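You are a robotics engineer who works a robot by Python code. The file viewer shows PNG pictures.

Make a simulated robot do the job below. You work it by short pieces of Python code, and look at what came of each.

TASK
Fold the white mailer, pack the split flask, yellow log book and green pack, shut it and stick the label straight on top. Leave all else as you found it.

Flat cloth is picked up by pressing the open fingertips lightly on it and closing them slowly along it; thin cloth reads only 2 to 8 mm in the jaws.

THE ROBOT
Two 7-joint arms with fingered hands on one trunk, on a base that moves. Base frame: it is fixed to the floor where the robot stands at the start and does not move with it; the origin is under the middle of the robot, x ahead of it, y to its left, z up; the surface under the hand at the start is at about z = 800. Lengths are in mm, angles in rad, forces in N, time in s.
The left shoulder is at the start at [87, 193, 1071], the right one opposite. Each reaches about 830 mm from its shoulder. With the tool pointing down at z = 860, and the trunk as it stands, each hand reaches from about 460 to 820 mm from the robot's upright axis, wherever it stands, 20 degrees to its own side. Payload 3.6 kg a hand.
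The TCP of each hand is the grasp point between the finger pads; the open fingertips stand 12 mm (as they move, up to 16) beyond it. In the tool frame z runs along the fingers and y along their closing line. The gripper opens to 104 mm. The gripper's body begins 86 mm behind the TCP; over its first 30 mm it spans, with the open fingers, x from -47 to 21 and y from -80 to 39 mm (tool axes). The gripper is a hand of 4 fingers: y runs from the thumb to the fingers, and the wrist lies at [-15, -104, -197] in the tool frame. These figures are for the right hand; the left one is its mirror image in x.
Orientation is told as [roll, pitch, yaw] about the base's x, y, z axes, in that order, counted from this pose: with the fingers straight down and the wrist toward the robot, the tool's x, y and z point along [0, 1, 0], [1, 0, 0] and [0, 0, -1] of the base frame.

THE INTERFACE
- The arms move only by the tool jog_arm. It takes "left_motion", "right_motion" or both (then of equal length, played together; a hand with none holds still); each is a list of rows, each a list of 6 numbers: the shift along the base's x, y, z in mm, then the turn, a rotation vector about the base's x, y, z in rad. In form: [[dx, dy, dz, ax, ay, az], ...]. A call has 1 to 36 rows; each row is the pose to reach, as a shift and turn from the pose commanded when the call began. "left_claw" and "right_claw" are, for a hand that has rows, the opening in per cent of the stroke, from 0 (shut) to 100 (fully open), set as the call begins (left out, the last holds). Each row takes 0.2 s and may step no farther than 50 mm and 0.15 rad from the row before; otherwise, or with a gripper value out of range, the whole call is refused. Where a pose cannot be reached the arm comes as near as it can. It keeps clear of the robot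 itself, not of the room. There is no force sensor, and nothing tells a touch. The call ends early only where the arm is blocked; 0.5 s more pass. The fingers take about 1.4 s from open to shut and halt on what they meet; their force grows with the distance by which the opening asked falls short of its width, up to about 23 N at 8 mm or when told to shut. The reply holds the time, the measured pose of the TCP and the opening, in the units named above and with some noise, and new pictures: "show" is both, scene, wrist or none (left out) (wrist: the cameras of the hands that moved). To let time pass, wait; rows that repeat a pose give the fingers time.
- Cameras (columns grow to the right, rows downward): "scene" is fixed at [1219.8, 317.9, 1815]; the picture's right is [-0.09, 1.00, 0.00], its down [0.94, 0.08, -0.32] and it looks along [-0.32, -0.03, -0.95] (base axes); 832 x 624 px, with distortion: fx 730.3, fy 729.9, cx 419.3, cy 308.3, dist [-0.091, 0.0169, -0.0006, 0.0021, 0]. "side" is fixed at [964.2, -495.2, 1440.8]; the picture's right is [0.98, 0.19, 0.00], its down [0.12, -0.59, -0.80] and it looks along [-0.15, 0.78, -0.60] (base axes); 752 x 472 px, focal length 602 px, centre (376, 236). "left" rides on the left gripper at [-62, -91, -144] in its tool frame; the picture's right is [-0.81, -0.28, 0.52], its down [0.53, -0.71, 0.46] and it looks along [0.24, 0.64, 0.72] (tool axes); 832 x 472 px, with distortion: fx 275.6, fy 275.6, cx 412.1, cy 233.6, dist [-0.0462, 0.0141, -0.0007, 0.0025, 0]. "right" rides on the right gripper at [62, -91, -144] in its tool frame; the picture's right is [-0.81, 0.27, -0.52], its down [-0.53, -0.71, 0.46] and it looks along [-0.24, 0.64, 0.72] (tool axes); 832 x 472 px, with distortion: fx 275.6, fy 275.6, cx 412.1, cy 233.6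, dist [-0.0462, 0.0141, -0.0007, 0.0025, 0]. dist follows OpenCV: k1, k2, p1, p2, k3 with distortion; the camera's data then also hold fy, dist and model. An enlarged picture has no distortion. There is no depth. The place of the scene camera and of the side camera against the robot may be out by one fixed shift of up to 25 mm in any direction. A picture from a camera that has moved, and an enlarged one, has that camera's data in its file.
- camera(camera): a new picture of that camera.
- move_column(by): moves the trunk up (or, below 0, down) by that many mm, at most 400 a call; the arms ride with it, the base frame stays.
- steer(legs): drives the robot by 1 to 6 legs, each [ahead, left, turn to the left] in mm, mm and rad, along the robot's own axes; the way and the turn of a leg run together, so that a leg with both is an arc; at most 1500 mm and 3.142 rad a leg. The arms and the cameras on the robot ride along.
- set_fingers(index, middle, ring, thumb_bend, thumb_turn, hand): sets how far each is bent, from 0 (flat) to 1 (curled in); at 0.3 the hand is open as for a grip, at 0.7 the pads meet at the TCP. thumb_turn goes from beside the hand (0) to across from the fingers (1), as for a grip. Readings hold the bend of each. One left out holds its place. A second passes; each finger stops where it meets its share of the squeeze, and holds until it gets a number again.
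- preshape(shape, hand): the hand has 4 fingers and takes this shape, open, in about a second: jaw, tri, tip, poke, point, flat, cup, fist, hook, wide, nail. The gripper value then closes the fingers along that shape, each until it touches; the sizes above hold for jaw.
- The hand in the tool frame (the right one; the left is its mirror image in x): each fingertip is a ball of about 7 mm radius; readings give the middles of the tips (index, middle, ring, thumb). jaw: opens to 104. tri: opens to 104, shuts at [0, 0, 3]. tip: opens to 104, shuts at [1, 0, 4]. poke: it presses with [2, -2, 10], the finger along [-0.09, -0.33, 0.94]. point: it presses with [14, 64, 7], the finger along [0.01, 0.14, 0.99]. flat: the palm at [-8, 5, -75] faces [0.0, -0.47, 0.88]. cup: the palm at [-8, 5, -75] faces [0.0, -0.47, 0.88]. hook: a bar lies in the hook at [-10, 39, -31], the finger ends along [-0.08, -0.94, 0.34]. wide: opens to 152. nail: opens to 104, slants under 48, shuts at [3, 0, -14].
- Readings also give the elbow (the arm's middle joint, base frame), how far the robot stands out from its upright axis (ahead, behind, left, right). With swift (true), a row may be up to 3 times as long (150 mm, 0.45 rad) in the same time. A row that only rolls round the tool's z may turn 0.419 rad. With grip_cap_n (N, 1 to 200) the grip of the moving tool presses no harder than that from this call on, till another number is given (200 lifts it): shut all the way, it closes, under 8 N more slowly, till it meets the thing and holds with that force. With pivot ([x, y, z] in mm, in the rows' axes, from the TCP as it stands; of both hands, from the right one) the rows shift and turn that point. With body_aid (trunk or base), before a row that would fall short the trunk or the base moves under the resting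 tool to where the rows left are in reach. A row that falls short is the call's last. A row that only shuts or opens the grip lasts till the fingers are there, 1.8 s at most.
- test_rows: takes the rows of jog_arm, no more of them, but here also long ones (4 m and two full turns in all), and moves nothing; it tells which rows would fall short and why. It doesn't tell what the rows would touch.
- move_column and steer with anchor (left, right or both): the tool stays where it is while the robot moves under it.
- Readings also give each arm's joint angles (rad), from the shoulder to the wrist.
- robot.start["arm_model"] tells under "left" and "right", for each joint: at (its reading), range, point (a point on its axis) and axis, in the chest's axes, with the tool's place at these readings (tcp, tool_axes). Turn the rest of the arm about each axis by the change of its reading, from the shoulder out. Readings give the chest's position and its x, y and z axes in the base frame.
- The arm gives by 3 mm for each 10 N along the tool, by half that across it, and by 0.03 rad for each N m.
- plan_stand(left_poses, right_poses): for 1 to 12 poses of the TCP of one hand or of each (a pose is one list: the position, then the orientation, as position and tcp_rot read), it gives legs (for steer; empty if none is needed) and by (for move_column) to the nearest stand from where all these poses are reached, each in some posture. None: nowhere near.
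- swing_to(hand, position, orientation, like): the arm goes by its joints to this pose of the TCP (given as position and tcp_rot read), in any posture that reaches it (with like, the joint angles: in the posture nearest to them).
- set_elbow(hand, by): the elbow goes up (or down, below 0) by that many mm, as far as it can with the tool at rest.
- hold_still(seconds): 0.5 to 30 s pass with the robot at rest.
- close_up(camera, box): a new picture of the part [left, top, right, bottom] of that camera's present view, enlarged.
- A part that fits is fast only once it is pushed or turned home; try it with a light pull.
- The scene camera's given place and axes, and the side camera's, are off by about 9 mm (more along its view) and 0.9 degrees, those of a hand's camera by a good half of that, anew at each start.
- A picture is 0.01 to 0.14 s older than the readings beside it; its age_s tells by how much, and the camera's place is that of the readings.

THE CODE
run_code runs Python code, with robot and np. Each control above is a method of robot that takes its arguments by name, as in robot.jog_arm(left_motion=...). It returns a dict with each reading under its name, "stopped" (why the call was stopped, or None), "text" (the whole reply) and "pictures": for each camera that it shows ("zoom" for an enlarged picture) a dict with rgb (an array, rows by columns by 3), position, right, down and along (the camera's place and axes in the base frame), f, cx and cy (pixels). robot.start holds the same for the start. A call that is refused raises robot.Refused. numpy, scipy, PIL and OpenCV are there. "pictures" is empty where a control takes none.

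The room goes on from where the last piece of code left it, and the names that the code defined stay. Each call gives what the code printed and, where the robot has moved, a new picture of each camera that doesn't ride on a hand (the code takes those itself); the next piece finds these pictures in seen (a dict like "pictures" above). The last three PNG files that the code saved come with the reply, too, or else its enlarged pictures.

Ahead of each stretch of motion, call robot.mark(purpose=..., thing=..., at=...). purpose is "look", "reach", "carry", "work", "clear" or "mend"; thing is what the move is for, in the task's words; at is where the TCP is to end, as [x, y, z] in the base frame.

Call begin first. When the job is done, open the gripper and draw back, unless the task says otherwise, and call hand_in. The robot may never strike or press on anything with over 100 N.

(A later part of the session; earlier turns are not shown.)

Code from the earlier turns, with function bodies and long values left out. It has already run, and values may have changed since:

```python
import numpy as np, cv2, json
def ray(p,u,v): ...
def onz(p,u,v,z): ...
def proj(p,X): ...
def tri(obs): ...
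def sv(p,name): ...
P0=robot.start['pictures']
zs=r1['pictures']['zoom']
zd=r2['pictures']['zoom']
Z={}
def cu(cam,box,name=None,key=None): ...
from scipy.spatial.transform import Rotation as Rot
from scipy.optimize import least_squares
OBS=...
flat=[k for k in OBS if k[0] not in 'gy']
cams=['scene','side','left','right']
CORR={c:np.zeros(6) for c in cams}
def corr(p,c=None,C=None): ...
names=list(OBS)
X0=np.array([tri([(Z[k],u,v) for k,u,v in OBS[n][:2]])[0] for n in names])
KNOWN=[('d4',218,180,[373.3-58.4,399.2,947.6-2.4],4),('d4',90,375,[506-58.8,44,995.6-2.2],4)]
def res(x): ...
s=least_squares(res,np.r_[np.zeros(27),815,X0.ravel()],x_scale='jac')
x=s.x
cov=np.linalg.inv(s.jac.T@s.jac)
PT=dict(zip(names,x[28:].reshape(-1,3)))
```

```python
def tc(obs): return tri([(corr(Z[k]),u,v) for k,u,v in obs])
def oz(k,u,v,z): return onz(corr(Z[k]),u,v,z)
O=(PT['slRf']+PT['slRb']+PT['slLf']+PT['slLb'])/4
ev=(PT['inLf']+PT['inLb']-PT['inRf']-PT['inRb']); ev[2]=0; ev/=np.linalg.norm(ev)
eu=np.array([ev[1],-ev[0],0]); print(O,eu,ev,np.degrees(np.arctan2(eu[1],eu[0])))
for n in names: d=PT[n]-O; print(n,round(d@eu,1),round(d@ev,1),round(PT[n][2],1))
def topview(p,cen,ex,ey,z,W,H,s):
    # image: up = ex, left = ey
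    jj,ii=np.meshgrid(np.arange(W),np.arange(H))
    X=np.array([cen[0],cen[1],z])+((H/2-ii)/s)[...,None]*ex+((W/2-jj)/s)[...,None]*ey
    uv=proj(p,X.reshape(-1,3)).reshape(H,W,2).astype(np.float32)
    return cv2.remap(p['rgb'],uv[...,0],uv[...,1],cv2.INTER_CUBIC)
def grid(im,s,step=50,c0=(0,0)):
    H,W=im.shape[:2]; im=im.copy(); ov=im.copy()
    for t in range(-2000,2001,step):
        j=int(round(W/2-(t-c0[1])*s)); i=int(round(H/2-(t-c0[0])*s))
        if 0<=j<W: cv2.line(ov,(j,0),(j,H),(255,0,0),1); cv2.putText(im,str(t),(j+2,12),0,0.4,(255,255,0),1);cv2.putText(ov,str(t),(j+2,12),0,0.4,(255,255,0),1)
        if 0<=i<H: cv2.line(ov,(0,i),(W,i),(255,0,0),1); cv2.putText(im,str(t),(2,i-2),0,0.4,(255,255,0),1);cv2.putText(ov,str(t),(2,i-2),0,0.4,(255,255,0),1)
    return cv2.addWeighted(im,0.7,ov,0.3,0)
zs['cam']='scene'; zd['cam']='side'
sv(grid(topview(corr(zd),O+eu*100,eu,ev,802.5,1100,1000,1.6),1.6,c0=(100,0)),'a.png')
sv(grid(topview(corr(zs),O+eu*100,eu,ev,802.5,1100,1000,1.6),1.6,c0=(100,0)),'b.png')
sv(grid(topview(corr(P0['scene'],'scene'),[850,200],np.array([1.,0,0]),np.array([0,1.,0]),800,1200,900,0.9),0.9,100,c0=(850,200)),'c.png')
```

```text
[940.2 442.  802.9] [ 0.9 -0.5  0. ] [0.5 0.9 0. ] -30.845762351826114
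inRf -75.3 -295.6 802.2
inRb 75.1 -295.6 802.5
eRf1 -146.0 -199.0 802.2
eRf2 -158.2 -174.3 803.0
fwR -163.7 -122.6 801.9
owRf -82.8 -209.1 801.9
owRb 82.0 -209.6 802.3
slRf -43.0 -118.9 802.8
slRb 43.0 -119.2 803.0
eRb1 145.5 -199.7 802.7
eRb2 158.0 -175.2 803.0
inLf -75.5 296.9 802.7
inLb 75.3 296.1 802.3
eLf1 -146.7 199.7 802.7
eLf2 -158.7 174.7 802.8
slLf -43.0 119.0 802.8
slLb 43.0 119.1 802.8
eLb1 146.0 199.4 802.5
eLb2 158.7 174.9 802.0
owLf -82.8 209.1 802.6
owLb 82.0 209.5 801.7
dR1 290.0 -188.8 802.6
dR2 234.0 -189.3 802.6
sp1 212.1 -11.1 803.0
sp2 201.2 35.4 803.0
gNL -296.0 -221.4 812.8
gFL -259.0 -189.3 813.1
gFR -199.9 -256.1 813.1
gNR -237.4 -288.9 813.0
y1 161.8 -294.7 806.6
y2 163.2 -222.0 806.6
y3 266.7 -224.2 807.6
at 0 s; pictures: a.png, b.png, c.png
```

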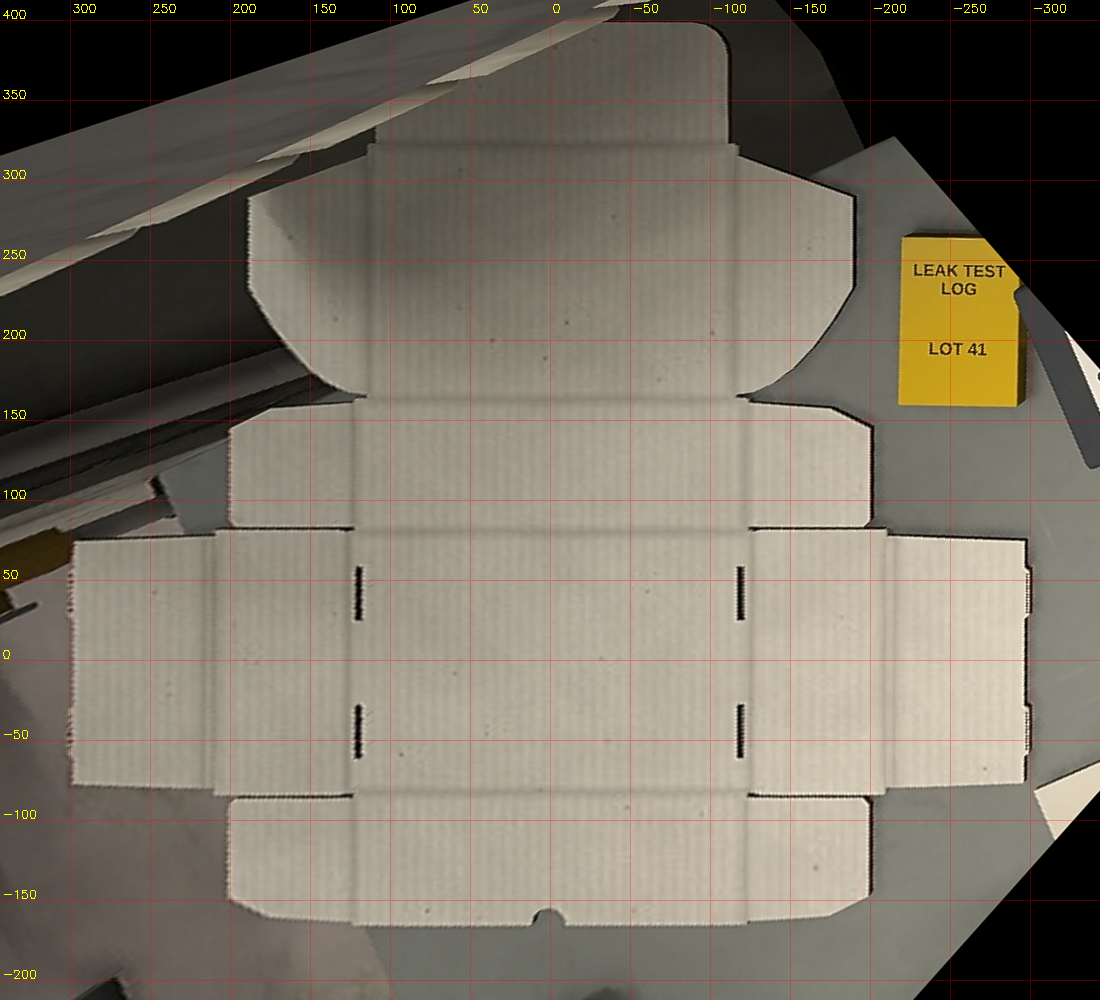

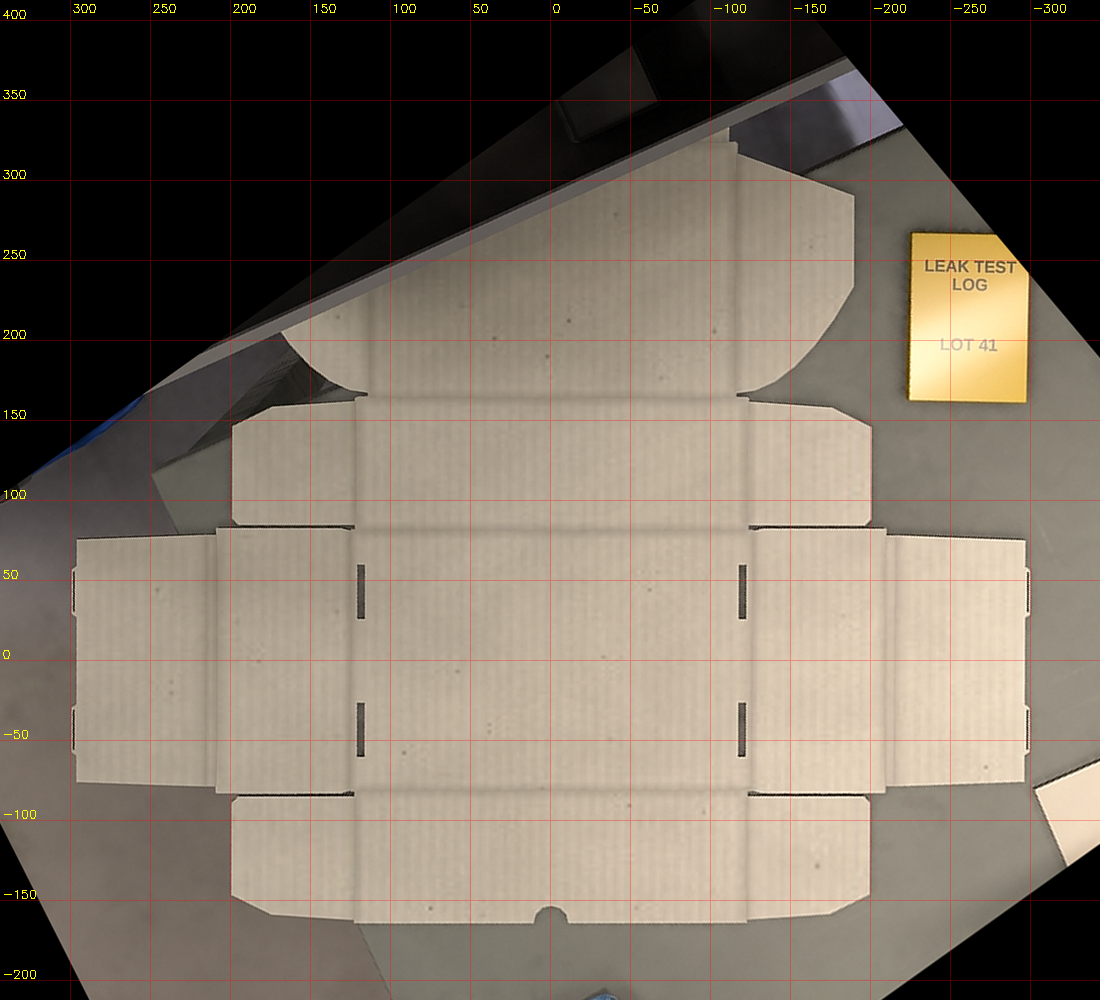

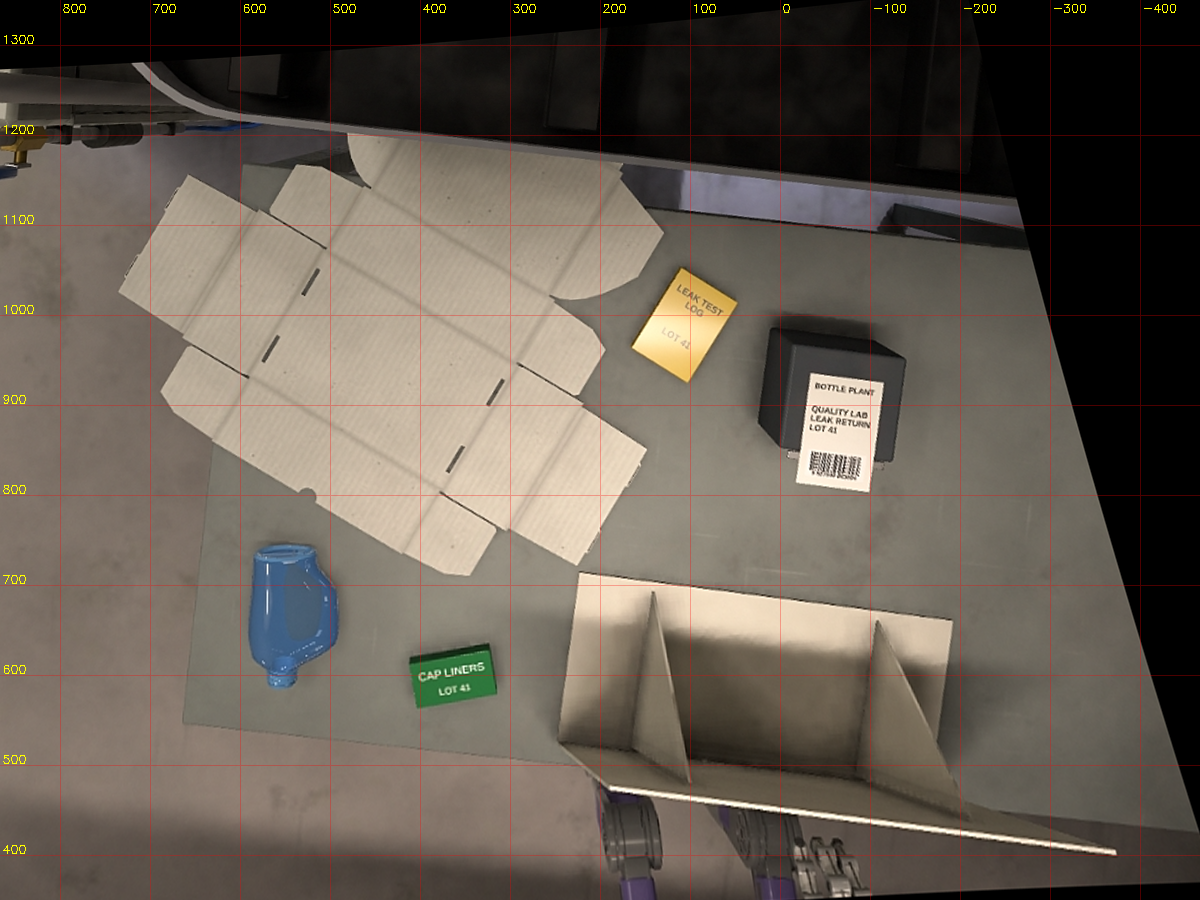

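```python
cu('scene',[440,440,832,624],'a.png','s5')
cu('side',[520,0,752,260],'b.png','d7')
cu('scene',[90,210,330,420],'c.png','s6')
```

```text
at 0 s; pictures: a.png, b.png, c.png
```

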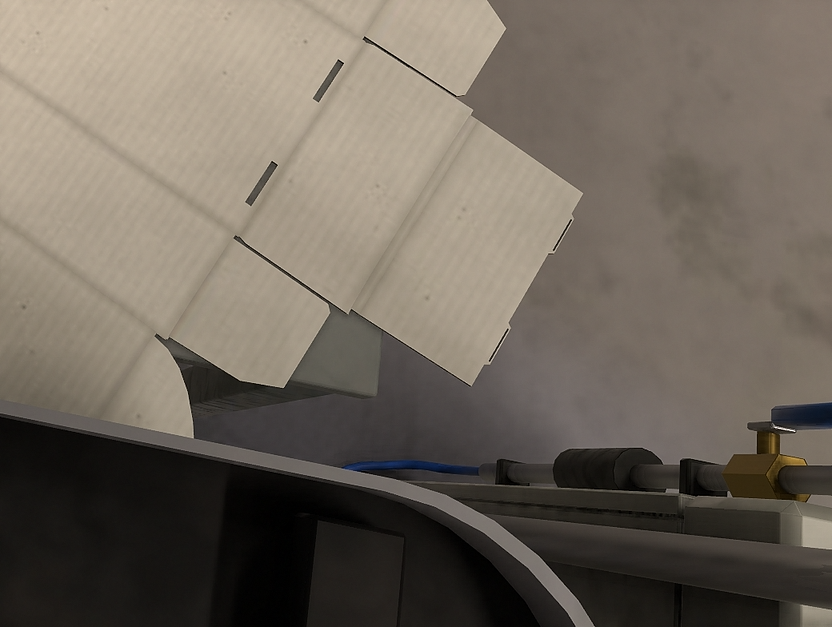

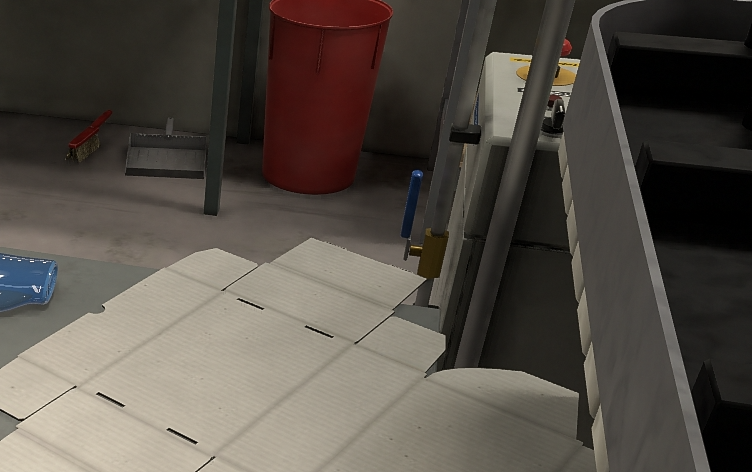

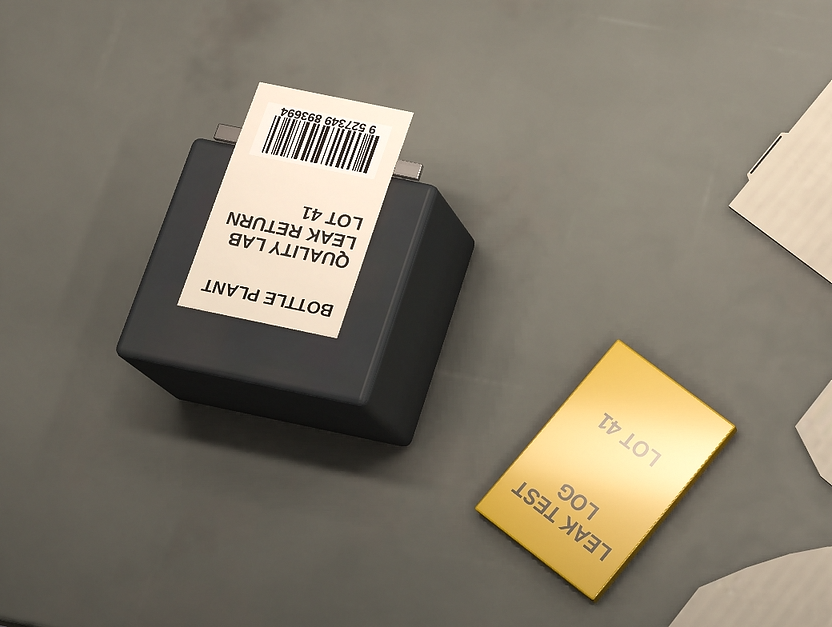

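```python
cu('left',[100,0,420,200],'a.png','l2')
cu('right',[400,0,760,210],'b.png','r2')
cu('left',[340,150,620,400],'c.png','l3')
```

```text
at 0 s; pictures: a.png, b.png, c.png
```

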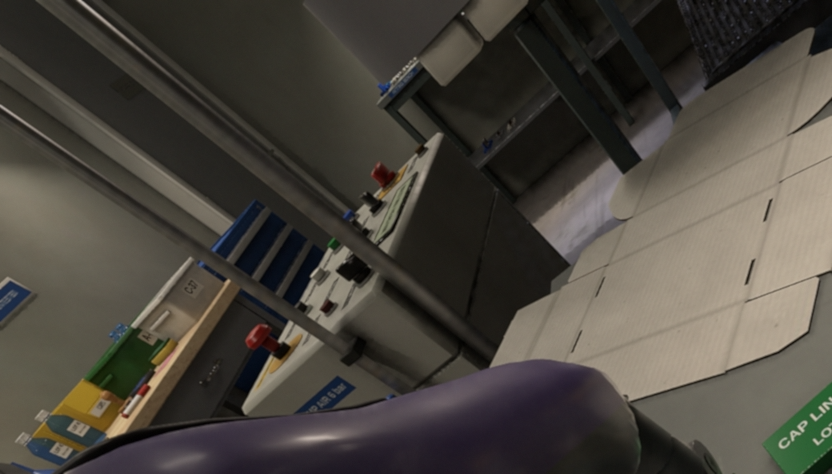

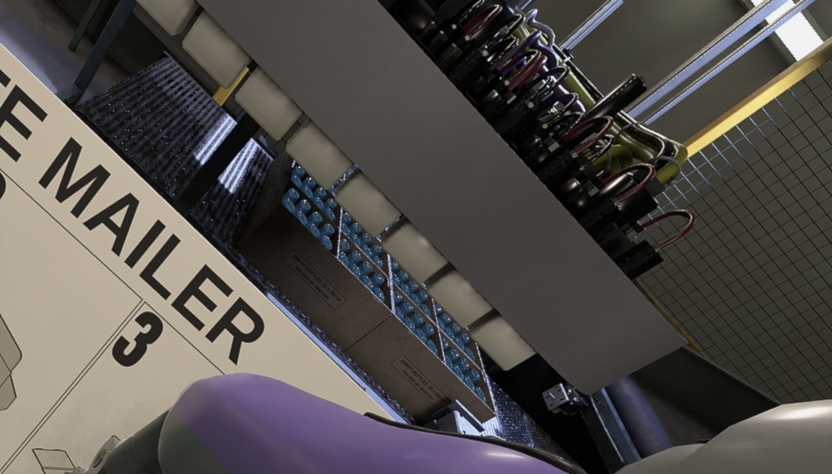

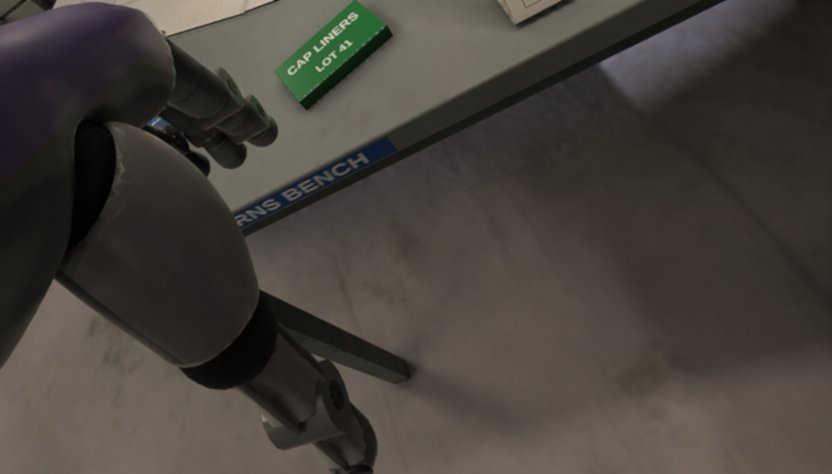

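```python
for c in cams: P0[c]['cam']=c; Z[c]=P0[c]
def plane(k,a,b):
    o,d1=ray(corr(Z[k]),*a); _,d2=ray(corr(Z[k]),*b); n=np.cross(d1,d2); return o,n/np.linalg.norm(n)
def hit(k,uv,pl):
    o,d=ray(corr(Z[k]),*uv); return o+d*((pl[0]-o)@pl[1])/(d@pl[1])
pl=plane('s5',(0,402),(380,476))
print('hood top edge',[hit('d7',uv,pl) for uv in[(600,20),(612,110),(650,280),(697,470)]])
print('hood top edge r',[hit('r2',uv,pl) for uv in[(385,0),(560,205),(686,346)]])
print('hood low edge r',[hit('r2',uv,pl) for uv in[(205,0),(400,212),(585,396)]])
print('hood bumpers r',[hit('r2',uv,pl) for uv in[(170,35),(378,238),(505,375)]])
print('hood low l',[hit('l2',uv,pl) for uv in[(380,88),(444,85),(490,40)]])
print('leg foot',oz('l3',408,378,0),oz('l3',395,383,0))
print('bench corners',oz('s4',786,148,798),oz('s2',372,590,798), tc([('s4',786,148),('d5',294,71)]))
print('stand top',tc([('scene',371,67),('side',264,109)]),tc([('scene',54,17),('side',38,317)]))
print('stand base',tc([('s1',282,33),('d1',29,274)]), oz('scene',119,151,802), oz('scene',401,94,802))
print('label',[tc([('s6',*a),('d6',*b)]) for a,b in[((260,82),(139,254)),((414,112),(198,129)),((336,338),(438,184)),((178,305),(398,320))]])
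print('disp',[tc([('s6',*a),('d6',*b)]) for a,b in[((214,124),(183,291)),((423,164),(254,123))]])
print('book',[tc([('s6',*a),('d6',*b)]) for a,b in[((618,340),(391,105)),((736,428),(473,35)),((594,598),(635,127)),((476,509),(553,206))]])
print('green bottom',tc([('s4',63,260),('d5',259,420)]),tc([('r1',450,437),('d5',153,420)]))
print('flask neck',tc([('s4',553,203),('d5',332,145)]),'base',tc([('s4',545,493),('d5',588,172)]))
```

```text
Traceback (most recent call last):
  File "code14", line 7, in <module>
    pl=plane('s5',(0,402),(380,476))
  File "code14", line 4, in plane
    o,d1=ray(corr(Z[k]),*a); _,d2=ray(corr(Z[k]),*b); n=np.cross(d1,d2); return o,n/np.linalg.norm(n)
             ~~~~^^^^^^
  File "code10", line 43, in corr
    C=C or CORR; c=c or p['cam']; v=C[c]; R=Rot.from_rotvec(v[3:]).as_matrix()
                        ~^^^^^^^
KeyError: 'cam'
at 0 s; pictures: none, as the robot has not moved
```

```python
for k in Z:
    if 'cam' not in Z[k]: Z[k]['cam']={'s':'scene','d':'side','l':'left','r':'right'}[k[0]]
def cu(cam,box,name=None,key=None):
    p=robot.close_up(camera=cam, box=[int(b) for b in box])['pictures']['zoom']; p['cam']=cam
    if name: sv(p,name)
    if key: Z[key]=p
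    return p
pl=plane('s5',(0,402),(380,476))
print('hood top edge',[hit('d7',uv,pl) for uv in[(600,20),(612,110),(650,280),(697,470)]])
print('hood top edge r',[hit('r2',uv,pl) for uv in[(385,0),(560,205),(686,346)]])
print('hood low edge r',[hit('r2',uv,pl) for uv in[(205,0),(400,212),(585,396)]])
print('hood bumpers r',[hit('r2',uv,pl) for uv in[(170,35),(378,238),(505,375)]])
print('hood low l',[hit('l2',uv,pl) for uv in[(380,88),(444,85),(490,40)]])
print('leg foot',oz('l3',408,378,0),oz('l3',395,383,0))
print('bench corners',oz('s4',786,148,798),oz('s2',372,590,798), tc([('s4',786,148),('d5',294,71)]))
print('stand top',tc([('scene',371,67),('side',264,109)]),tc([('scene',54,17),('side',38,317)]))
print('stand base',tc([('s1',282,33),('d1',29,274)]), oz('scene',119,151,802), oz('scene',401,94,802))
print('label',[tc([('s6',*a),('d6',*b)]) for a,b in[((260,82),(139,254)),((414,112),(198,129)),((336,338),(438,184)),((178,305),(398,320))]])
print('disp',[tc([('s6',*a),('d6',*b)]) for a,b in[((214,124),(183,291)),((423,164),(254,123))]])
print('book',[tc([('s6',*a),('d6',*b)]) for a,b in[((618,340),(391,105)),((736,428),(473,35)),((594,598),(635,127)),((476,509),(553,206))]])
print('green bottom',tc([('s4',63,260),('d5',259,420)]),tc([('r1',450,437),('d5',153,420)]))
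print('flask neck',tc([('s4',553,203),('d5',332,145)]),'base',tc([('s4',545,493),('d5',588,172)]))
```

```text
hood top edge [array([1214.2,  472. , 1146.6]), array([1197.4,  313.8, 1131.1]), array([1172.6,   76.3, 1125.7]), array([1155.5,  -88.9, 1125.4])]
hood top edge r [array([1162.9,  -19.8, 1131.8]), array([1136.7, -270.1, 1125.5]), array([1115.7, -472.6, 1123.5])]
hood low edge r [array([1173.3,  108.6, 1044. ]), array([1144.2, -170.2, 1036.4]), array([1113.6, -466.9, 1038.5])]
hood bumpers r [array([1173.1,  118.4, 1005.9]), array([1142.8, -175.2, 1008. ]), array([1120.1, -392.7, 1000.9])]
hood low l [array([1223.5,  593.2, 1044.7]), array([1216.4,  535.8, 1008.7]), array([1208.9,  462.9, 1007.8])]
leg foot [561.8 629.6   0. ] [564.2 659.3   0. ]
bench corners [546.2 665.9 798. ] [1168.1  599.3  798. ] (array([546.4, 665.6, 799.2]), [0.4580201585092504, 0.45802015850935507])
stand top (array([ 672.6,  230.1, 1060.1]), [0.39064542602537755, 0.390645426025113]) (array([ 619.9, -184.7, 1060.7]), [0.1127617467954138, 0.11276174679556165])
stand base (array([715.9, 224.3, 802.4]), [0.36416264785257324, 0.364162647852499]) [ 663.3 -187.9  802. ] [527.  247.4 802. ]
label [(array([835.6, -65.4, 873.5]), [0.22754112052057382, 0.22754112052034994]), (array([845.2,   9.6, 873.8]), [0.35653602560049236, 0.3565360256006969]), (array([958. ,  -5.3, 875.9]), [0.03516276889541964, 0.03516276889527986]), (array([948.3, -79.9, 875.1]), [0.26510260088201093, 0.26510260088170606])]
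disp [(array([858.9, -81.9, 875. ]), [0.008067499867114292, 0.008067499867185133]), (array([870.3,  18.2, 873.5]), [0.02898519247002722, 0.02898519246992103])]
book [(array([927.9, 105.5, 807.1]), [0.21109326067228862, 0.21109326067199918]), (array([966.7, 167.8, 806.2]), [0.3088810405822649, 0.3088810405823458]), (array([1054.1,  112.6,  807.7]), [0.2613954244753848, 0.26139542447558]), (array([1015.3,   51.2,  807.6]), [1.1244050881072496, 1.124405088107115])]
green bottom (array([636.2, 324.4, 800. ]), [0.32931881001749685, 0.3293188100171234]) (array([588. , 315.1, 801.1]), [0.49356285780109627, 0.49356285780121817])
flask neck (array([603.5, 549.1, 820.9]), [2.682243565804743, 2.682243565804868]) base (array([747. , 547.3, 818. ]), [0.38676387549113983, 0.38676387549100744])
at 0 s; pictures: none, as the robot has not moved
```

```python
for n,uv in dict(leg1=(229,116),leg2=(264,108),leg3=(299,62),leg4=(455,118),leg5=(467,88),bin=(512,105),dustpan=(428,97),brush=(380,88),legA=(62,268),legB=(82,243)).items(): print(n,oz('side',*uv,0))
for uv in[(662,3),(708,4)]: print('scene top',oz('scene',*uv,0))
print('left wheel?',oz('left',800,462,0),oz('left',800,462,100),oz('left',800,462,300))
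print('valve',tc([('s5',767,470),('d7',432,252)]),'handle',tc([('s5',772,414),('d7',407,238)]))
cu('left',[632,330,832,472],'a.png')
cu('side',[0,0,330,290],'b.png')
cu('right',[0,250,400,472],'c.png')
```

```text
leg1 [-350.4 2241.2    0. ]
leg2 [-200.  2367.2    0. ]
leg3 [-204.1 3043.7    0. ]
leg4 [ 827.9 2429.7    0. ]
leg5 [ 863.6 2827.5    0. ]
bin [1120. 2643.    0.]
dustpan [ 657.6 2665.3    0. ]
brush [ 371.  2739.2    0. ]
legA [-480.7  951.7    0. ]
legB [-493.5 1100.6    0. ]
scene top [-444.   952.9    0. ]
scene top [-456.5 1098.4    0. ]
left wheel? [75.4 62.5  0. ] [ 94.8  87.8 100. ] [133.6 138.3 300. ]
valve (array([1192.3,  881.6,  723.2]), [1.4424682500300265, 1.4424682500296897]) handle (array([1156.6,  878.6,  742.2]), [1.4029507765130036, 1.4029507765132363])
at 0 s; pictures: a.png, b.png, c.png
```

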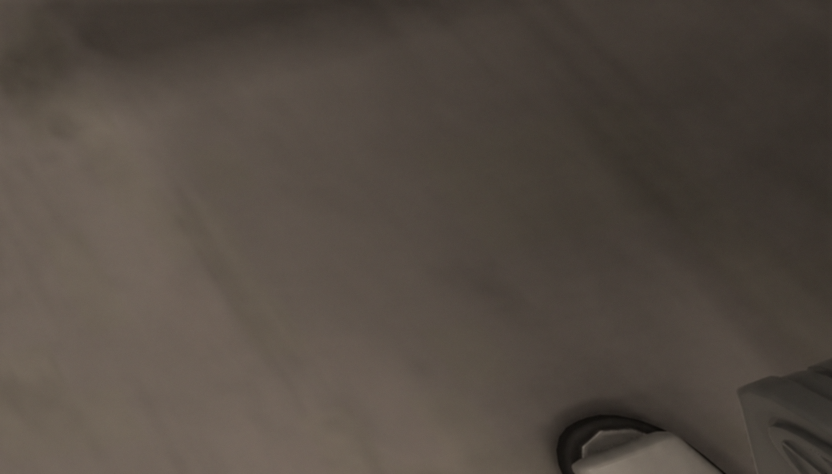

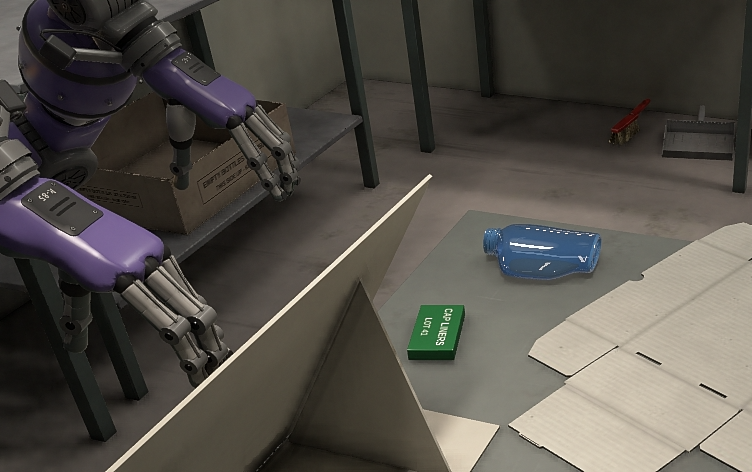

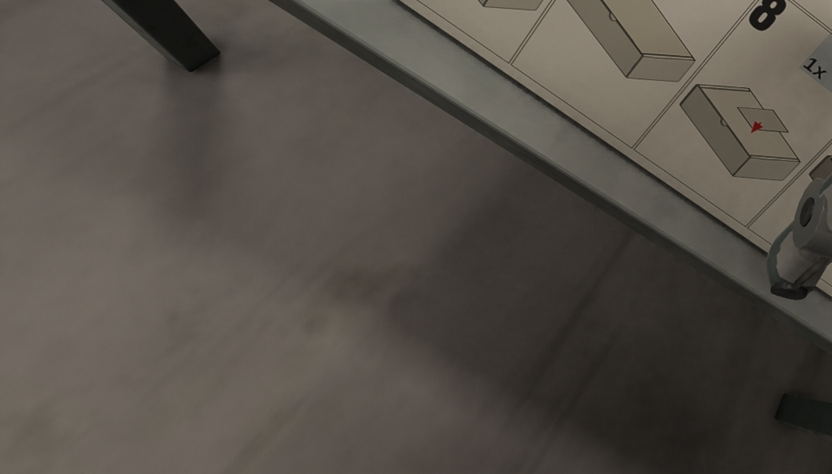

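```python
AM=robot.start['arm_model']
R0=np.array([[0,1,0],[1,0,0],[0,0,-1.]]).T
def RM(yaw=0,pitch=0,roll=0):
    # degrees; pitch>0: fingers forward; roll about the (yawed) forward axis
    return Rot.from_euler('z',yaw,degrees=True).as_matrix()@Rot.from_euler('x',roll,degrees=True).as_matrix()@Rot.from_euler('y',-pitch,degrees=True).as_matrix()@R0
def rpy2R(r): return Rot.from_euler('xyz',r).as_matrix()@R0
def R2rpy(R): return Rot.from_matrix(R@R0.T).as_euler('xyz')
def rod(a,t):
    K=np.array([[0,-a[2],a[1]],[a[2],0,-a[0]],[-a[1],a[0],0]]); return np.eye(3)+np.sin(t)*K+(1-np.cos(t))*K@K
_A={h:dict(at=np.array(AM[h]['at']),pt=np.array(AM[h]['point']),ax=np.array(AM[h]['axis'])/np.linalg.norm(AM[h]['axis'],axis=1)[:,None],tcp=np.array(AM[h]['tcp']),T=np.array(AM[h]['tool_axes']).T,rg=np.array(AM[h]['range'])) for h in AM}
def fk(h,q,chest):
    A=_A[h]; R=chest[1].copy(); t=chest[0].copy(); P=[];AX=[]
    for i in range(7):
        P.append(R@A['pt'][i]+t); AX.append(R@A['ax'][i])
        Ri=rod(A['ax'][i],q[i]-A['at'][i]); t=t+R@(A['pt'][i]-Ri@A['pt'][i]); R=R@Ri
    return R@A['tcp']+t,R@A['T'],np.array(P),np.array(AX)
def ik(h,p,R,chest,q0,n=120):
    A=_A[h]; q=np.array(q0,float)
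    for it in range(n):
        x,Rx,P,AX=fk(h,q,chest)
        e=np.r_[(p-x)/300,Rot.from_matrix(R@Rx.T).as_rotvec()]
        if np.linalg.norm(e)<1e-4: break
        J=np.vstack([np.cross(AX,x-P).T/300,AX.T])
        mid=A['rg'].mean(1); half=(A['rg'][:,1]-A['rg'][:,0])/2
        w=1/(1+20*((q-mid)/half)**8)
        dq=w*(J.T@np.linalg.solve((J*w)@J.T+1e-4*np.eye(6),e))
        dq*=min(1,0.2/np.abs(dq).max()); q=np.clip(q+dq,A['rg'][:,0],A['rg'][:,1])
    return q,np.linalg.norm(e[:3])*300,np.linalg.norm(e[3:]),P
def chest_at(x,y,hd,c=(69.6,0,1081.9),pitch=0.598):
    Rz=rod(np.array([0,0,1.]),np.radians(hd)); return (np.array([x,y,0.])+Rz@np.array(c),Rz@rod(np.array([0,1.,0]),pitch))
class Box:
    def __init__(s,x,y,hd,z=802.5): s.o=np.array([x,y,z],float); s.hd=hd; s.R=rod(np.array([0,0,1.]),np.radians(hd))
    def w(s,u,v,z=0): return s.o+s.R@np.array([u,v,z],float)
    def b(s,p): return (np.array(p)-s.o)@s.R
B1=Box(940.2,442,-30.85); B2=Box(870,508,-6.2)
qL=AM['left']['at']; qR=AM['right']['at']
for h in AM:
    x,R,P,_=fk(h,AM[h]['at'],chest_at(0,0,0)); print(h,x,P[3],P[5],np.linalg.norm(P[3]-P[1]),np.linalg.norm(P[5]-P[3]))
def show(h,tip,off,R,ch,q0,name):
    q,e,a,P=ik(h,tip-R@np.array(off),R,ch,q0); print(name,h,np.round(q,2).tolist(),'err %.1f %.2f'%(e,a),'elbow',P[3],'wrist',P[5],'ext %.0f'%np.linalg.norm(P[5]-P[1])); return q
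qRm=np.array(qL)*[1,1,-1,1,-1,-1,-1]
for S in[(280,757,-23),(320,760,-27)]:
    ch=chest_at(*S); print(S)
    q=show('right',B1.w(10,-50,5),[0,0,0],RM(30),ch,qR,'hold1')
    q=show('right',B2.w(10,-50,5),[0,0,0],RM(55),ch,q,'hold2')
    q=show('right',B2.w(0,-122,40),[0,0,0],RM(84),ch,q,'pinchR')
    q=show('right',B2.w(0,-122,170),[0,0,0],RM(40),ch,q,'topR')
    F=[-6,106,-19]
    q=show('left',B1.w(-148,145,-14),F,RM(-40,28),ch,qL,'lift0')
    q=show('left',B1.w(-55,80,62),F,RM(-35,-20),ch,q,'lift1')
    q=show('left',B2.w(148,140,-14),F,RM(-70,28),ch,q,'back0')
    q=show('left',B2.w(0,200,-14),F,RM(-80,28),ch,q,'side0')
    q=show('left',B2.w(0,130,150),F,RM(-80,0),ch,q,'side1')
    q=show('left',B2.w(0,122,40),[0,0,0],RM(-96,0),ch,q,'pinchL')
```

```text
left [372.4 398.5 948.8] [ 81.8 474.  932.9] [ 268.1  413.7 1146.1] 313.3490864834298 289.4866318157024
right [504.9  42.2 996. ] [ 396.4 -236.5 1073.9] [ 400.5   27.2 1193.4] 313.399313974999 289.52012019892504
(280, 757, -23)
hold1 right [2.01, 0.09, -1.07, 0.26, -1.57, 1.08, -3.0] err 38.7 1.06 elbow [ 569.1  421.1 1034.2] wrist [ 839.9  321.5 1010. ] ext 603
hold2 right [1.97, 0.07, -0.98, 0.36, -1.57, 1.31, -3.0] err 50.7 1.35 elbow [ 569.8  425.7 1025.1] wrist [ 849.4  352.  1010.3] ext 601
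pinchR right [2.01, 0.17, -0.87, 0.34, -1.57, 1.65, -3.0] err 78.4 1.93 elbow [ 569.8  418.  1059.9] wrist [ 828.5  289.3 1040.5] ext 603
topR right [2.15, 0.36, -1.0, 0.79, -1.57, 1.45, -3.0] err 32.4 0.84 elbow [ 526.4  347.6 1080.3] wrist [ 796.8  304.4 1174.2] ext 576
lift0 left [0.48, 0.04, 0.11, 2.1, 0.48, -0.93, -0.44] err 0.0 0.00 elbow [432.8 917.2 757.7] wrist [694.5 831.7 847. ] ext 350
lift1 left [1.63, 0.18, -0.53, 1.49, 0.6, -2.01, 0.39] err 0.0 0.00 elbow [707.6 831.4 933.4] wrist [ 834.   634.5 1104. ] ext 481
back0 left [1.35, 0.2, 0.43, 0.85, 0.95, -1.32, -1.41] err 0.0 0.00 elbow [671.2 880.4 866.2] wrist [959.8 891.6 847. ] ext 571
side0 left [0.93, 0.27, 0.48, 1.43, 1.21, -1.63, -1.3] err 0.0 0.00 elbow [582.4 941.2 797.4] wrist [865.5 975.9 847. ] ext 491
side1 left [1.49, 0.62, -0.22, 1.7, 1.26, -1.83, -0.42] err 0.0 0.00 elbow [704.  978.  930.7] wrist [ 868.2  848.2 1130.7] ext 441
pinchL left [1.49, 0.27, -0.27, 1.35, 1.02, -1.76, -0.82] err 0.0 0.00 elbow [697.1 872.7 901.9] wrist [ 909.   731.6 1039.7] ext 505
(320, 760, -27)
hold1 right [1.95, 0.21, -1.18, 0.63, -1.57, 1.08, -3.0] err 32.8 0.85 elbow [ 564.6  376.7 1013.9] wrist [ 849.2  323.2 1009.6] ext 588
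hold2 right [1.87, 0.22, -1.05, 0.82, -1.57, 1.3, -3.0] err 43.0 1.12 elbow [558.2 375.4 993. ] wrist [ 846.7  358.1 1010.8] ext 573
pinchR right [2.04, 0.08, -0.88, 0.25, -1.57, 1.68, -3.0] err 68.8 1.81 elbow [ 578.   391.8 1035.5] wrist [ 847.1  285.2 1039.5] ext 600
topR right [2.09, 0.41, -0.98, 1.02, -1.57, 1.47, -3.0] err 28.6 0.74 elbow [ 527.4  324.3 1064.2] wrist [ 794.8  305.8 1173.7] ext 553
lift0 left [0.32, -0.03, 0.17, 2.25, 0.47, -0.92, -0.46] err 0.0 0.00 elbow [430.2 914.4 762.7] wrist [694.5 831.7 847. ] ext 313
lift1 left [1.45, -0.4, 0.25, 1.73, -0.61, -2.01, -0.46] err 61.6 0.18 elbow [643.  682.1 901.2] wrist [ 847.6  658.  1104.6] ext 434
back0 left [1.38, -0.08, 1.05, 1.22, 0.44, -1.66, -1.57] err 0.0 0.00 elbow [689.8 787.8 858.7] wrist [959.8 891.6 847. ] ext 526
side0 left [0.98, -0.01, 0.9, 1.65, 0.9, -1.98, -1.41] err 0.0 0.00 elbow [611.7 849.9 787.6] wrist [865.5 975.9 847. ] ext 450
side1 left [1.33, 0.57, 0.02, 1.93, 1.21, -2.01, -0.33] err 0.0 0.00 elbow [736.6 952.9 895.1] wrist [ 868.2  848.2 1130.7] ext 391
pinchL left [1.32, 0.19, -0.03, 1.62, 0.86, -1.96, -0.78] err 0.0 0.00 elbow [710.3 841.  859.9] wrist [ 909.   731.6 1039.7] ext 455
at 0 s; pictures: none, as the robot has not moved
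```

```python
ch=chest_at(0,0,0)
xl,Rl,_,_=fk('left',qL,ch)
for s6 in(1,-1):
    q=np.array(qL)*[1,1,-1,1,-1,s6,-1]; x,R,P,_=fk('right',q,ch); print(s6,x,R2rpy(R)*57.3,P[3])
def margin(h,q): rg=_A[h]['rg']; return np.minimum(q-rg[:,0],rg[:,1]-q).min()
def best(h,p,R,ch):
    out=[]
    for a,b,c in[(0.8,0.3,0),(1.2,0.8,-0.4),(1.7,0.6,-1.0),(2.0,0.7,-1.3),(0.8,1.1,0.3),(1.5,1.2,-0.8),(1.2,0.1,0.6)]:
        q0=np.array([a,b,c,1.5,1.0,-1.4,0.]); 
        if h=='right': q0=q0*[1,1,-1,1,-1,1,-1]
        q,e,an,P=ik(h,p,R,ch,q0,60)
        out.append((margin(h,q)-e/20-an*3,q,P))
    return max(out,key=lambda t:t[0])
F=np.array([-6,106,-19.])
def poses(B1,B2):
    h=B2.hd
    return [('hold1','right',B1.w(0,-50,5),RM(20,10)),('hold2','right',B2.w(10,-50,5),RM(h+55)),('pinchR','right',B2.w(0,-122,40),RM(h+90)),('topR','right',B2.w(0,-122,170),RM(h+45,20)),
    ('lift0','left',B1.w(-148,145,-14)-RM(-40,28)@F,RM(-40,28)),('lift1','left',B1.w(-55,80,62)-RM(-35,-10)@F,RM(-35,-10)),('back0','left',B2.w(148,140,-14)-RM(-70,28)@F,RM(-70,28)),
    ('side0','left',B2.w(0,200,-14)-RM(-80,28)@F,RM(-80,28)),('side1','left',B2.w(0,130,150)-RM(-80,0)@F,RM(-80,0)),('pinchL','left',B2.w(0,122,40),RM(h-90)),('topL','left',B2.w(0,122,130),RM(h-90)),('front','left',B2.w(-90,60,100),RM(h-20))]
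for S,c,pt in[((280,757,-23),(69.6,0,1081.9),0.598),((280,740,-15),(69.6,0,1081.9),0.598),((320,745,-20),(45,0,1200),0.35)]:
    ch=chest_at(*S,c,pt); print(S,c)
    for n,h,p,R in poses(B1,B2):
        m,q,P=best(h,p,R,ch); print('  %-7s m=%.2f'%(n,m),np.round(q,2).tolist(),P[3],'ext %.0f'%np.linalg.norm(P[5]-P[1]))
```

```text
1 [ 356.6 -373.5  854.9] [-118.3   14.1    8.5] [  75.4 -451.6  894.5]
-1 [   4.4 -133.8  764.1] [ -86.3    6.  -138.2] [  75.4 -451.6  894.5]
(280, 757, -23) (69.6, 0, 1081.9)
  hold1   m=0.43 [1.53, 0.03, -0.09, 1.0, 0.6, -1.28, -0.67] [528.1 434.2 909. ] ext 555
  hold2   m=0.39 [1.62, -0.01, -0.17, 0.9, 0.71, -1.59, -1.0] [546.7 443.8 933.5] ext 566
  pinchR  m=-1.36 [2.04, 0.05, -0.28, 0.18, 0.89, -1.76, -1.8] [ 563.2  409.6 1029.6] ext 600
  topR    m=0.31 [1.7, 0.15, 0.04, 1.17, 0.95, -1.69, -0.79] [531.4 390.6 957.2] ext 532
  lift0   m=0.41 [1.02, 1.04, -1.02, 2.1, -0.2, -0.69, 1.28] [ 614.7 1102.2  912.2] ext 350
  lift1   m=0.52 [1.92, 0.58, -1.21, 1.7, 1.04, -1.49, 0.82] [ 740.9  933.1 1013.3] ext 441
  back0   m=0.81 [1.3, 0.42, -0.08, 0.85, 1.44, -1.09, -1.32] [674.6 934.5 872.1] ext 571
  side0   m=0.85 [0.82, 0.7, -0.03, 1.43, 1.73, -1.16, -1.25] [ 586.5 1053.2  843. ] ext 491
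  side1   m=0.70 [1.9, 1.03, -1.0, 1.7, 1.7, -1.31, -0.37] [ 699.8 1063.9 1036.4] ext 441
  pinchL  m=0.75 [1.82, 0.65, -1.09, 1.35, 1.65, -1.26, -0.7] [733.2 956.7 994.3] ext 505
  topL    m=0.61 [1.99, 0.64, -1.06, 1.34, 1.71, -1.4, -0.62] [ 742.3  949.  1036.9] ext 507
  front   m=0.37 [2.02, 0.54, -1.3, 1.99, 0.89, -1.64, 1.28] [ 745.5  915.4 1035.2] ext 375
(280, 740, -15) (69.6, 0, 1081.9)
  hold1   m=0.55 [1.4, 0.15, -0.0, 1.24, 0.59, -1.37, -0.59] [535.8 424.8 877.5] ext 523
  hold2   m=0.33 [1.49, 0.12, -0.1, 1.16, 0.73, -1.68, -0.9] [555.1 431.1 898.4] ext 533
  pinchR  m=0.24 [2.01, 0.25, -0.68, 0.27, 1.35, -1.75, -1.72] [ 594.1  394.7 1045.7] ext 602
  topR    m=0.30 [1.58, 0.33, 0.05, 1.38, 1.05, -1.7, -0.66] [540.  365.3 932.2] ext 500
  lift0   m=0.48 [0.89, 0.8, -0.78, 2.03, 0.09, -0.64, 0.76] [ 550.8 1082.8  853.5] ext 367
  lift1   m=0.53 [1.94, 0.42, -1.23, 1.6, 1.04, -1.47, 0.74] [ 719.9  927.2 1011.8] ext 460
  back0   m=0.56 [1.52, 0.38, -0.53, 0.59, 1.79, -0.99, -1.46] [681.2 936.3 911.8] ext 591
  side0   m=0.91 [1.08, 0.78, -0.49, 1.32, 1.95, -1.02, -1.34] [ 593.9 1071.4  877.3] ext 510
  side1   m=0.66 [1.94, 0.83, -1.03, 1.59, 1.68, -1.35, -0.43] [ 686.8 1051.2 1032.3] ext 462
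  pinchL  m=0.72 [1.86, 0.46, -1.11, 1.21, 1.64, -1.29, -0.78] [714.9 941.4 995.6] ext 526
  topL    m=0.59 [2.02, 0.44, -1.08, 1.2, 1.7, -1.42, -0.7] [ 723.4  935.2 1041.5] ext 529
  front   m=0.39 [2.01, 0.39, -1.3, 1.92, 0.88, -1.61, 1.21] [ 723.6  917.1 1031.1] ext 393
(320, 745, -20) (45, 0, 1200)
  hold1   m=0.57 [1.09, 0.17, -0.23, 0.96, 0.8, -1.01, -0.74] [513.3 420.6 984. ] ext 559
  hold2   m=0.51 [1.16, 0.11, -0.27, 0.91, 0.83, -1.37, -1.08] [535.2 434.8 998.7] ext 564
  pinchR  m=-0.86 [1.6, 0.14, -0.54, 0.18, 1.17, -1.59, -1.91] [ 575.5  400.7 1093.9] ext 600
  topR    m=0.50 [1.12, 0.29, -0.03, 1.34, 1.1, -1.51, -0.86] [498.6 379.5 999. ] ext 507
  lift0   m=0.78 [0.42, 0.68, -0.75, 1.74, -0.44, -0.38, 1.12] [ 545.7 1061.4  941.2] ext 432
  lift1   m=0.72 [1.48, 0.52, -1.35, 1.66, 0.84, -1.28, 0.87] [ 735.5  939.  1079. ] ext 449
  back0   m=-0.49 [1.11, 0.27, -0.04, 0.38, 1.53, -1.01, -1.8] [ 706.1  894.7 1018.9] ext 603
  side0   m=0.87 [0.63, 0.53, -0.14, 1.05, 1.76, -1.14, -1.65] [ 593.9 1014.1  939.8] ext 549
  side1   m=0.77 [1.24, 0.93, -0.84, 1.75, 1.48, -1.19, -0.44] [ 687.5 1068.6 1080.3] ext 431
  pinchL  m=0.97 [1.43, 0.57, -1.23, 1.27, 1.63, -1.03, -0.84] [ 729.7  956.4 1071.2] ext 518
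  topL    m=0.85 [1.56, 0.62, -1.19, 1.39, 1.65, -1.16, -0.7] [ 741.1  966.2 1108.7] ext 499
  front   m=0.50 [1.52, 0.48, -1.43, 1.97, 0.6, -1.51, 1.34] [ 739.1  923.3 1084.6] ext 380
at 0 s; pictures: none, as the robot has not moved
```

```python
LAST={}
def upd(r,pr=True):
    global LAST
    LAST=r
    if pr:
        print('t',r['time'],'stopped',r['stopped'])
        for h in('left','right'):
            print(' ',h,r[h+'_position'],np.round(np.degrees(r[h+'_tcp_rot']),1).tolist(),'w',r[h+'_gripper_width'],'q',np.round(r[h+'_joint angles'],2).tolist(),'el',r[h+'_elbow'])
    return r
robot.mark(purpose='reach',thing='white mailer',at=[506,43,1085])
r=upd(robot.move_column(by=90)); print(r['text'])
```

```text
t 1.7 stopped None
  left [373.3, 399.1, 1037.7] [-0.1, 0.0, -0.1] w 103.7 q [0.38, 1.09, 0.82, 2.27, 1.3, -1.77, 0.33] el [74.9, 479.7, 1028.1]
  right [505.1, 41.9, 1086.8] [-0.1, 0.1, -0.1] w 103.6 q [2.26, 0.28, -1.36, 1.82, -1.99, 1.74, -1.69] el [374.9, -253.4, 1218.9]
time: 1.7
left_position: [373.3, 399.1, 1037.7]
left_tcp_rot: [-0.001, 0.0, -0.001]
left_gripper_width: 103.7
left_shape: jaw
left_bend: [0.3, 0.3, 0.3, 0.3, 0.97]
left_fingertips: [[-6.6, 57.4, 2.9], [10.9, 58.7, 3.6], [29.1, 59.7, 0.4], [0.1, -58.4, 2.4]]
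left_joint angles: [0.375, 1.089, 0.815, 2.274, 1.299, -1.77, 0.33]
left_elbow: [74.9, 479.7, 1028.1]
right_position: [505.1, 41.9, 1086.8]
right_tcp_rot: [-0.001, 0.002, -0.001]
right_gripper_width: 103.6
right_shape: jaw
right_bend: [0.3, 0.3, 0.3, 0.3, 0.97]
right_fingertips: [[5.9, 58.3, 3.3], [-10.9, 58.6, 4.0], [-27.8, 59.1, -0.6], [0.8, -58.8, 2.2]]
right_joint angles: [2.258, 0.284, -1.363, 1.817, -1.99, 1.738, -1.691]
right_elbow: [374.9, -253.4, 1218.9]
trunk travel left (down, up): [-390.0, 146.0]
robot x, y, heading: [-0.8, 2.8, 0.003]
stands out: [581.0, 261.0, 549.0, 310.0]
chest position: [54.5, 1.0, 1165.1]
chest axes: [[0.874, 0.0, -0.4859], [0.0, 1.0, -0.0001], [0.4859, 0.0001, 0.874]]
at 2 s; pictures: scene, side
```

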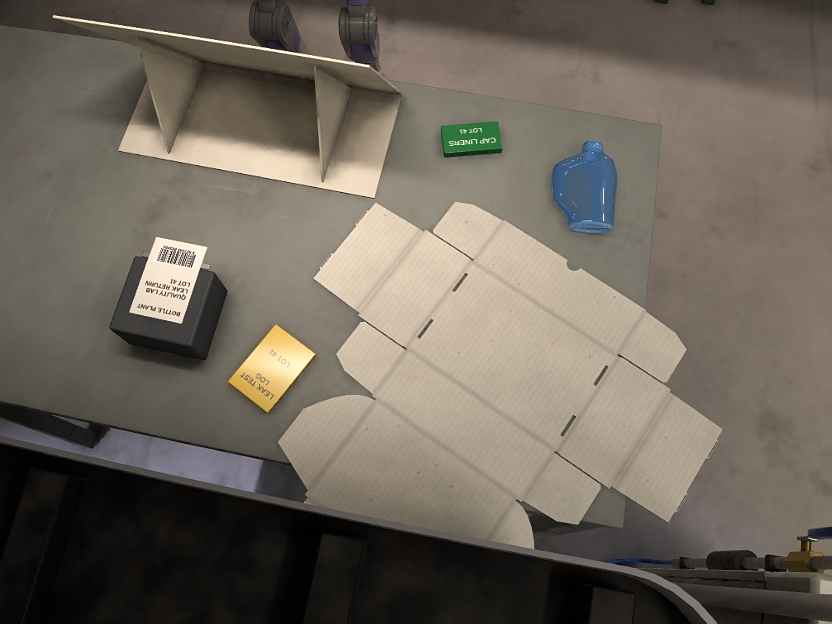

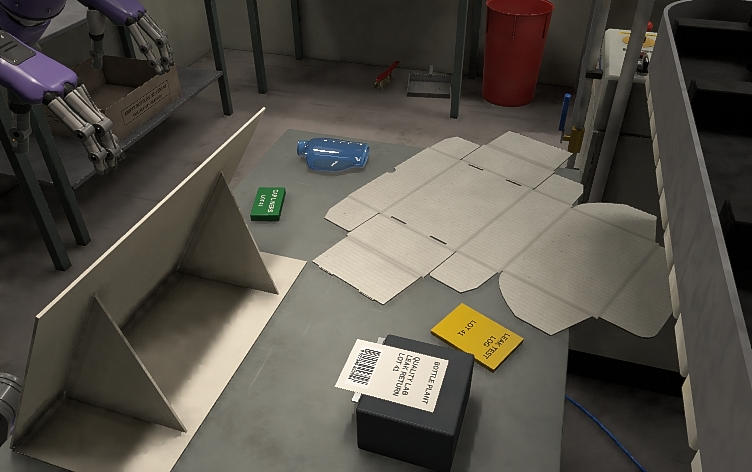

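```python
def cam(c,name=None,key=None):
    p=robot.camera(camera=c)['pictures'][c]; p['cam']=c
    if name: sv(p,name)
    if key: Z[key]=p
    return p
TL=np.array([672.6,230.1,1060.1]);TR=np.array([619.9,-184.7,1060.7]);BL=np.array([522,247.5,801.])
def rect(p,W=1200,H=860):
    jj,ii=np.meshgrid(np.arange(W),np.arange(H))
    X=TL+(jj/W*1.06-0.03)[...,None]*(TR-TL)+(ii/H*1.06-0.03)[...,None]*(BL-TL)
    uv=proj(corr(p),X.reshape(-1,3)).reshape(H,W,2).astype(np.float32)
    return cv2.remap(p['rgb'],uv[...,0],uv[...,1],cv2.INTER_CUBIC)
p=cam('right','a.png'); 
p2=cam('left','b.png')
sv(rect(cu('right',[330,240,600,472])) ,'c.png')
```

```text
at 2 s; pictures: a.png, b.png, c.png
```

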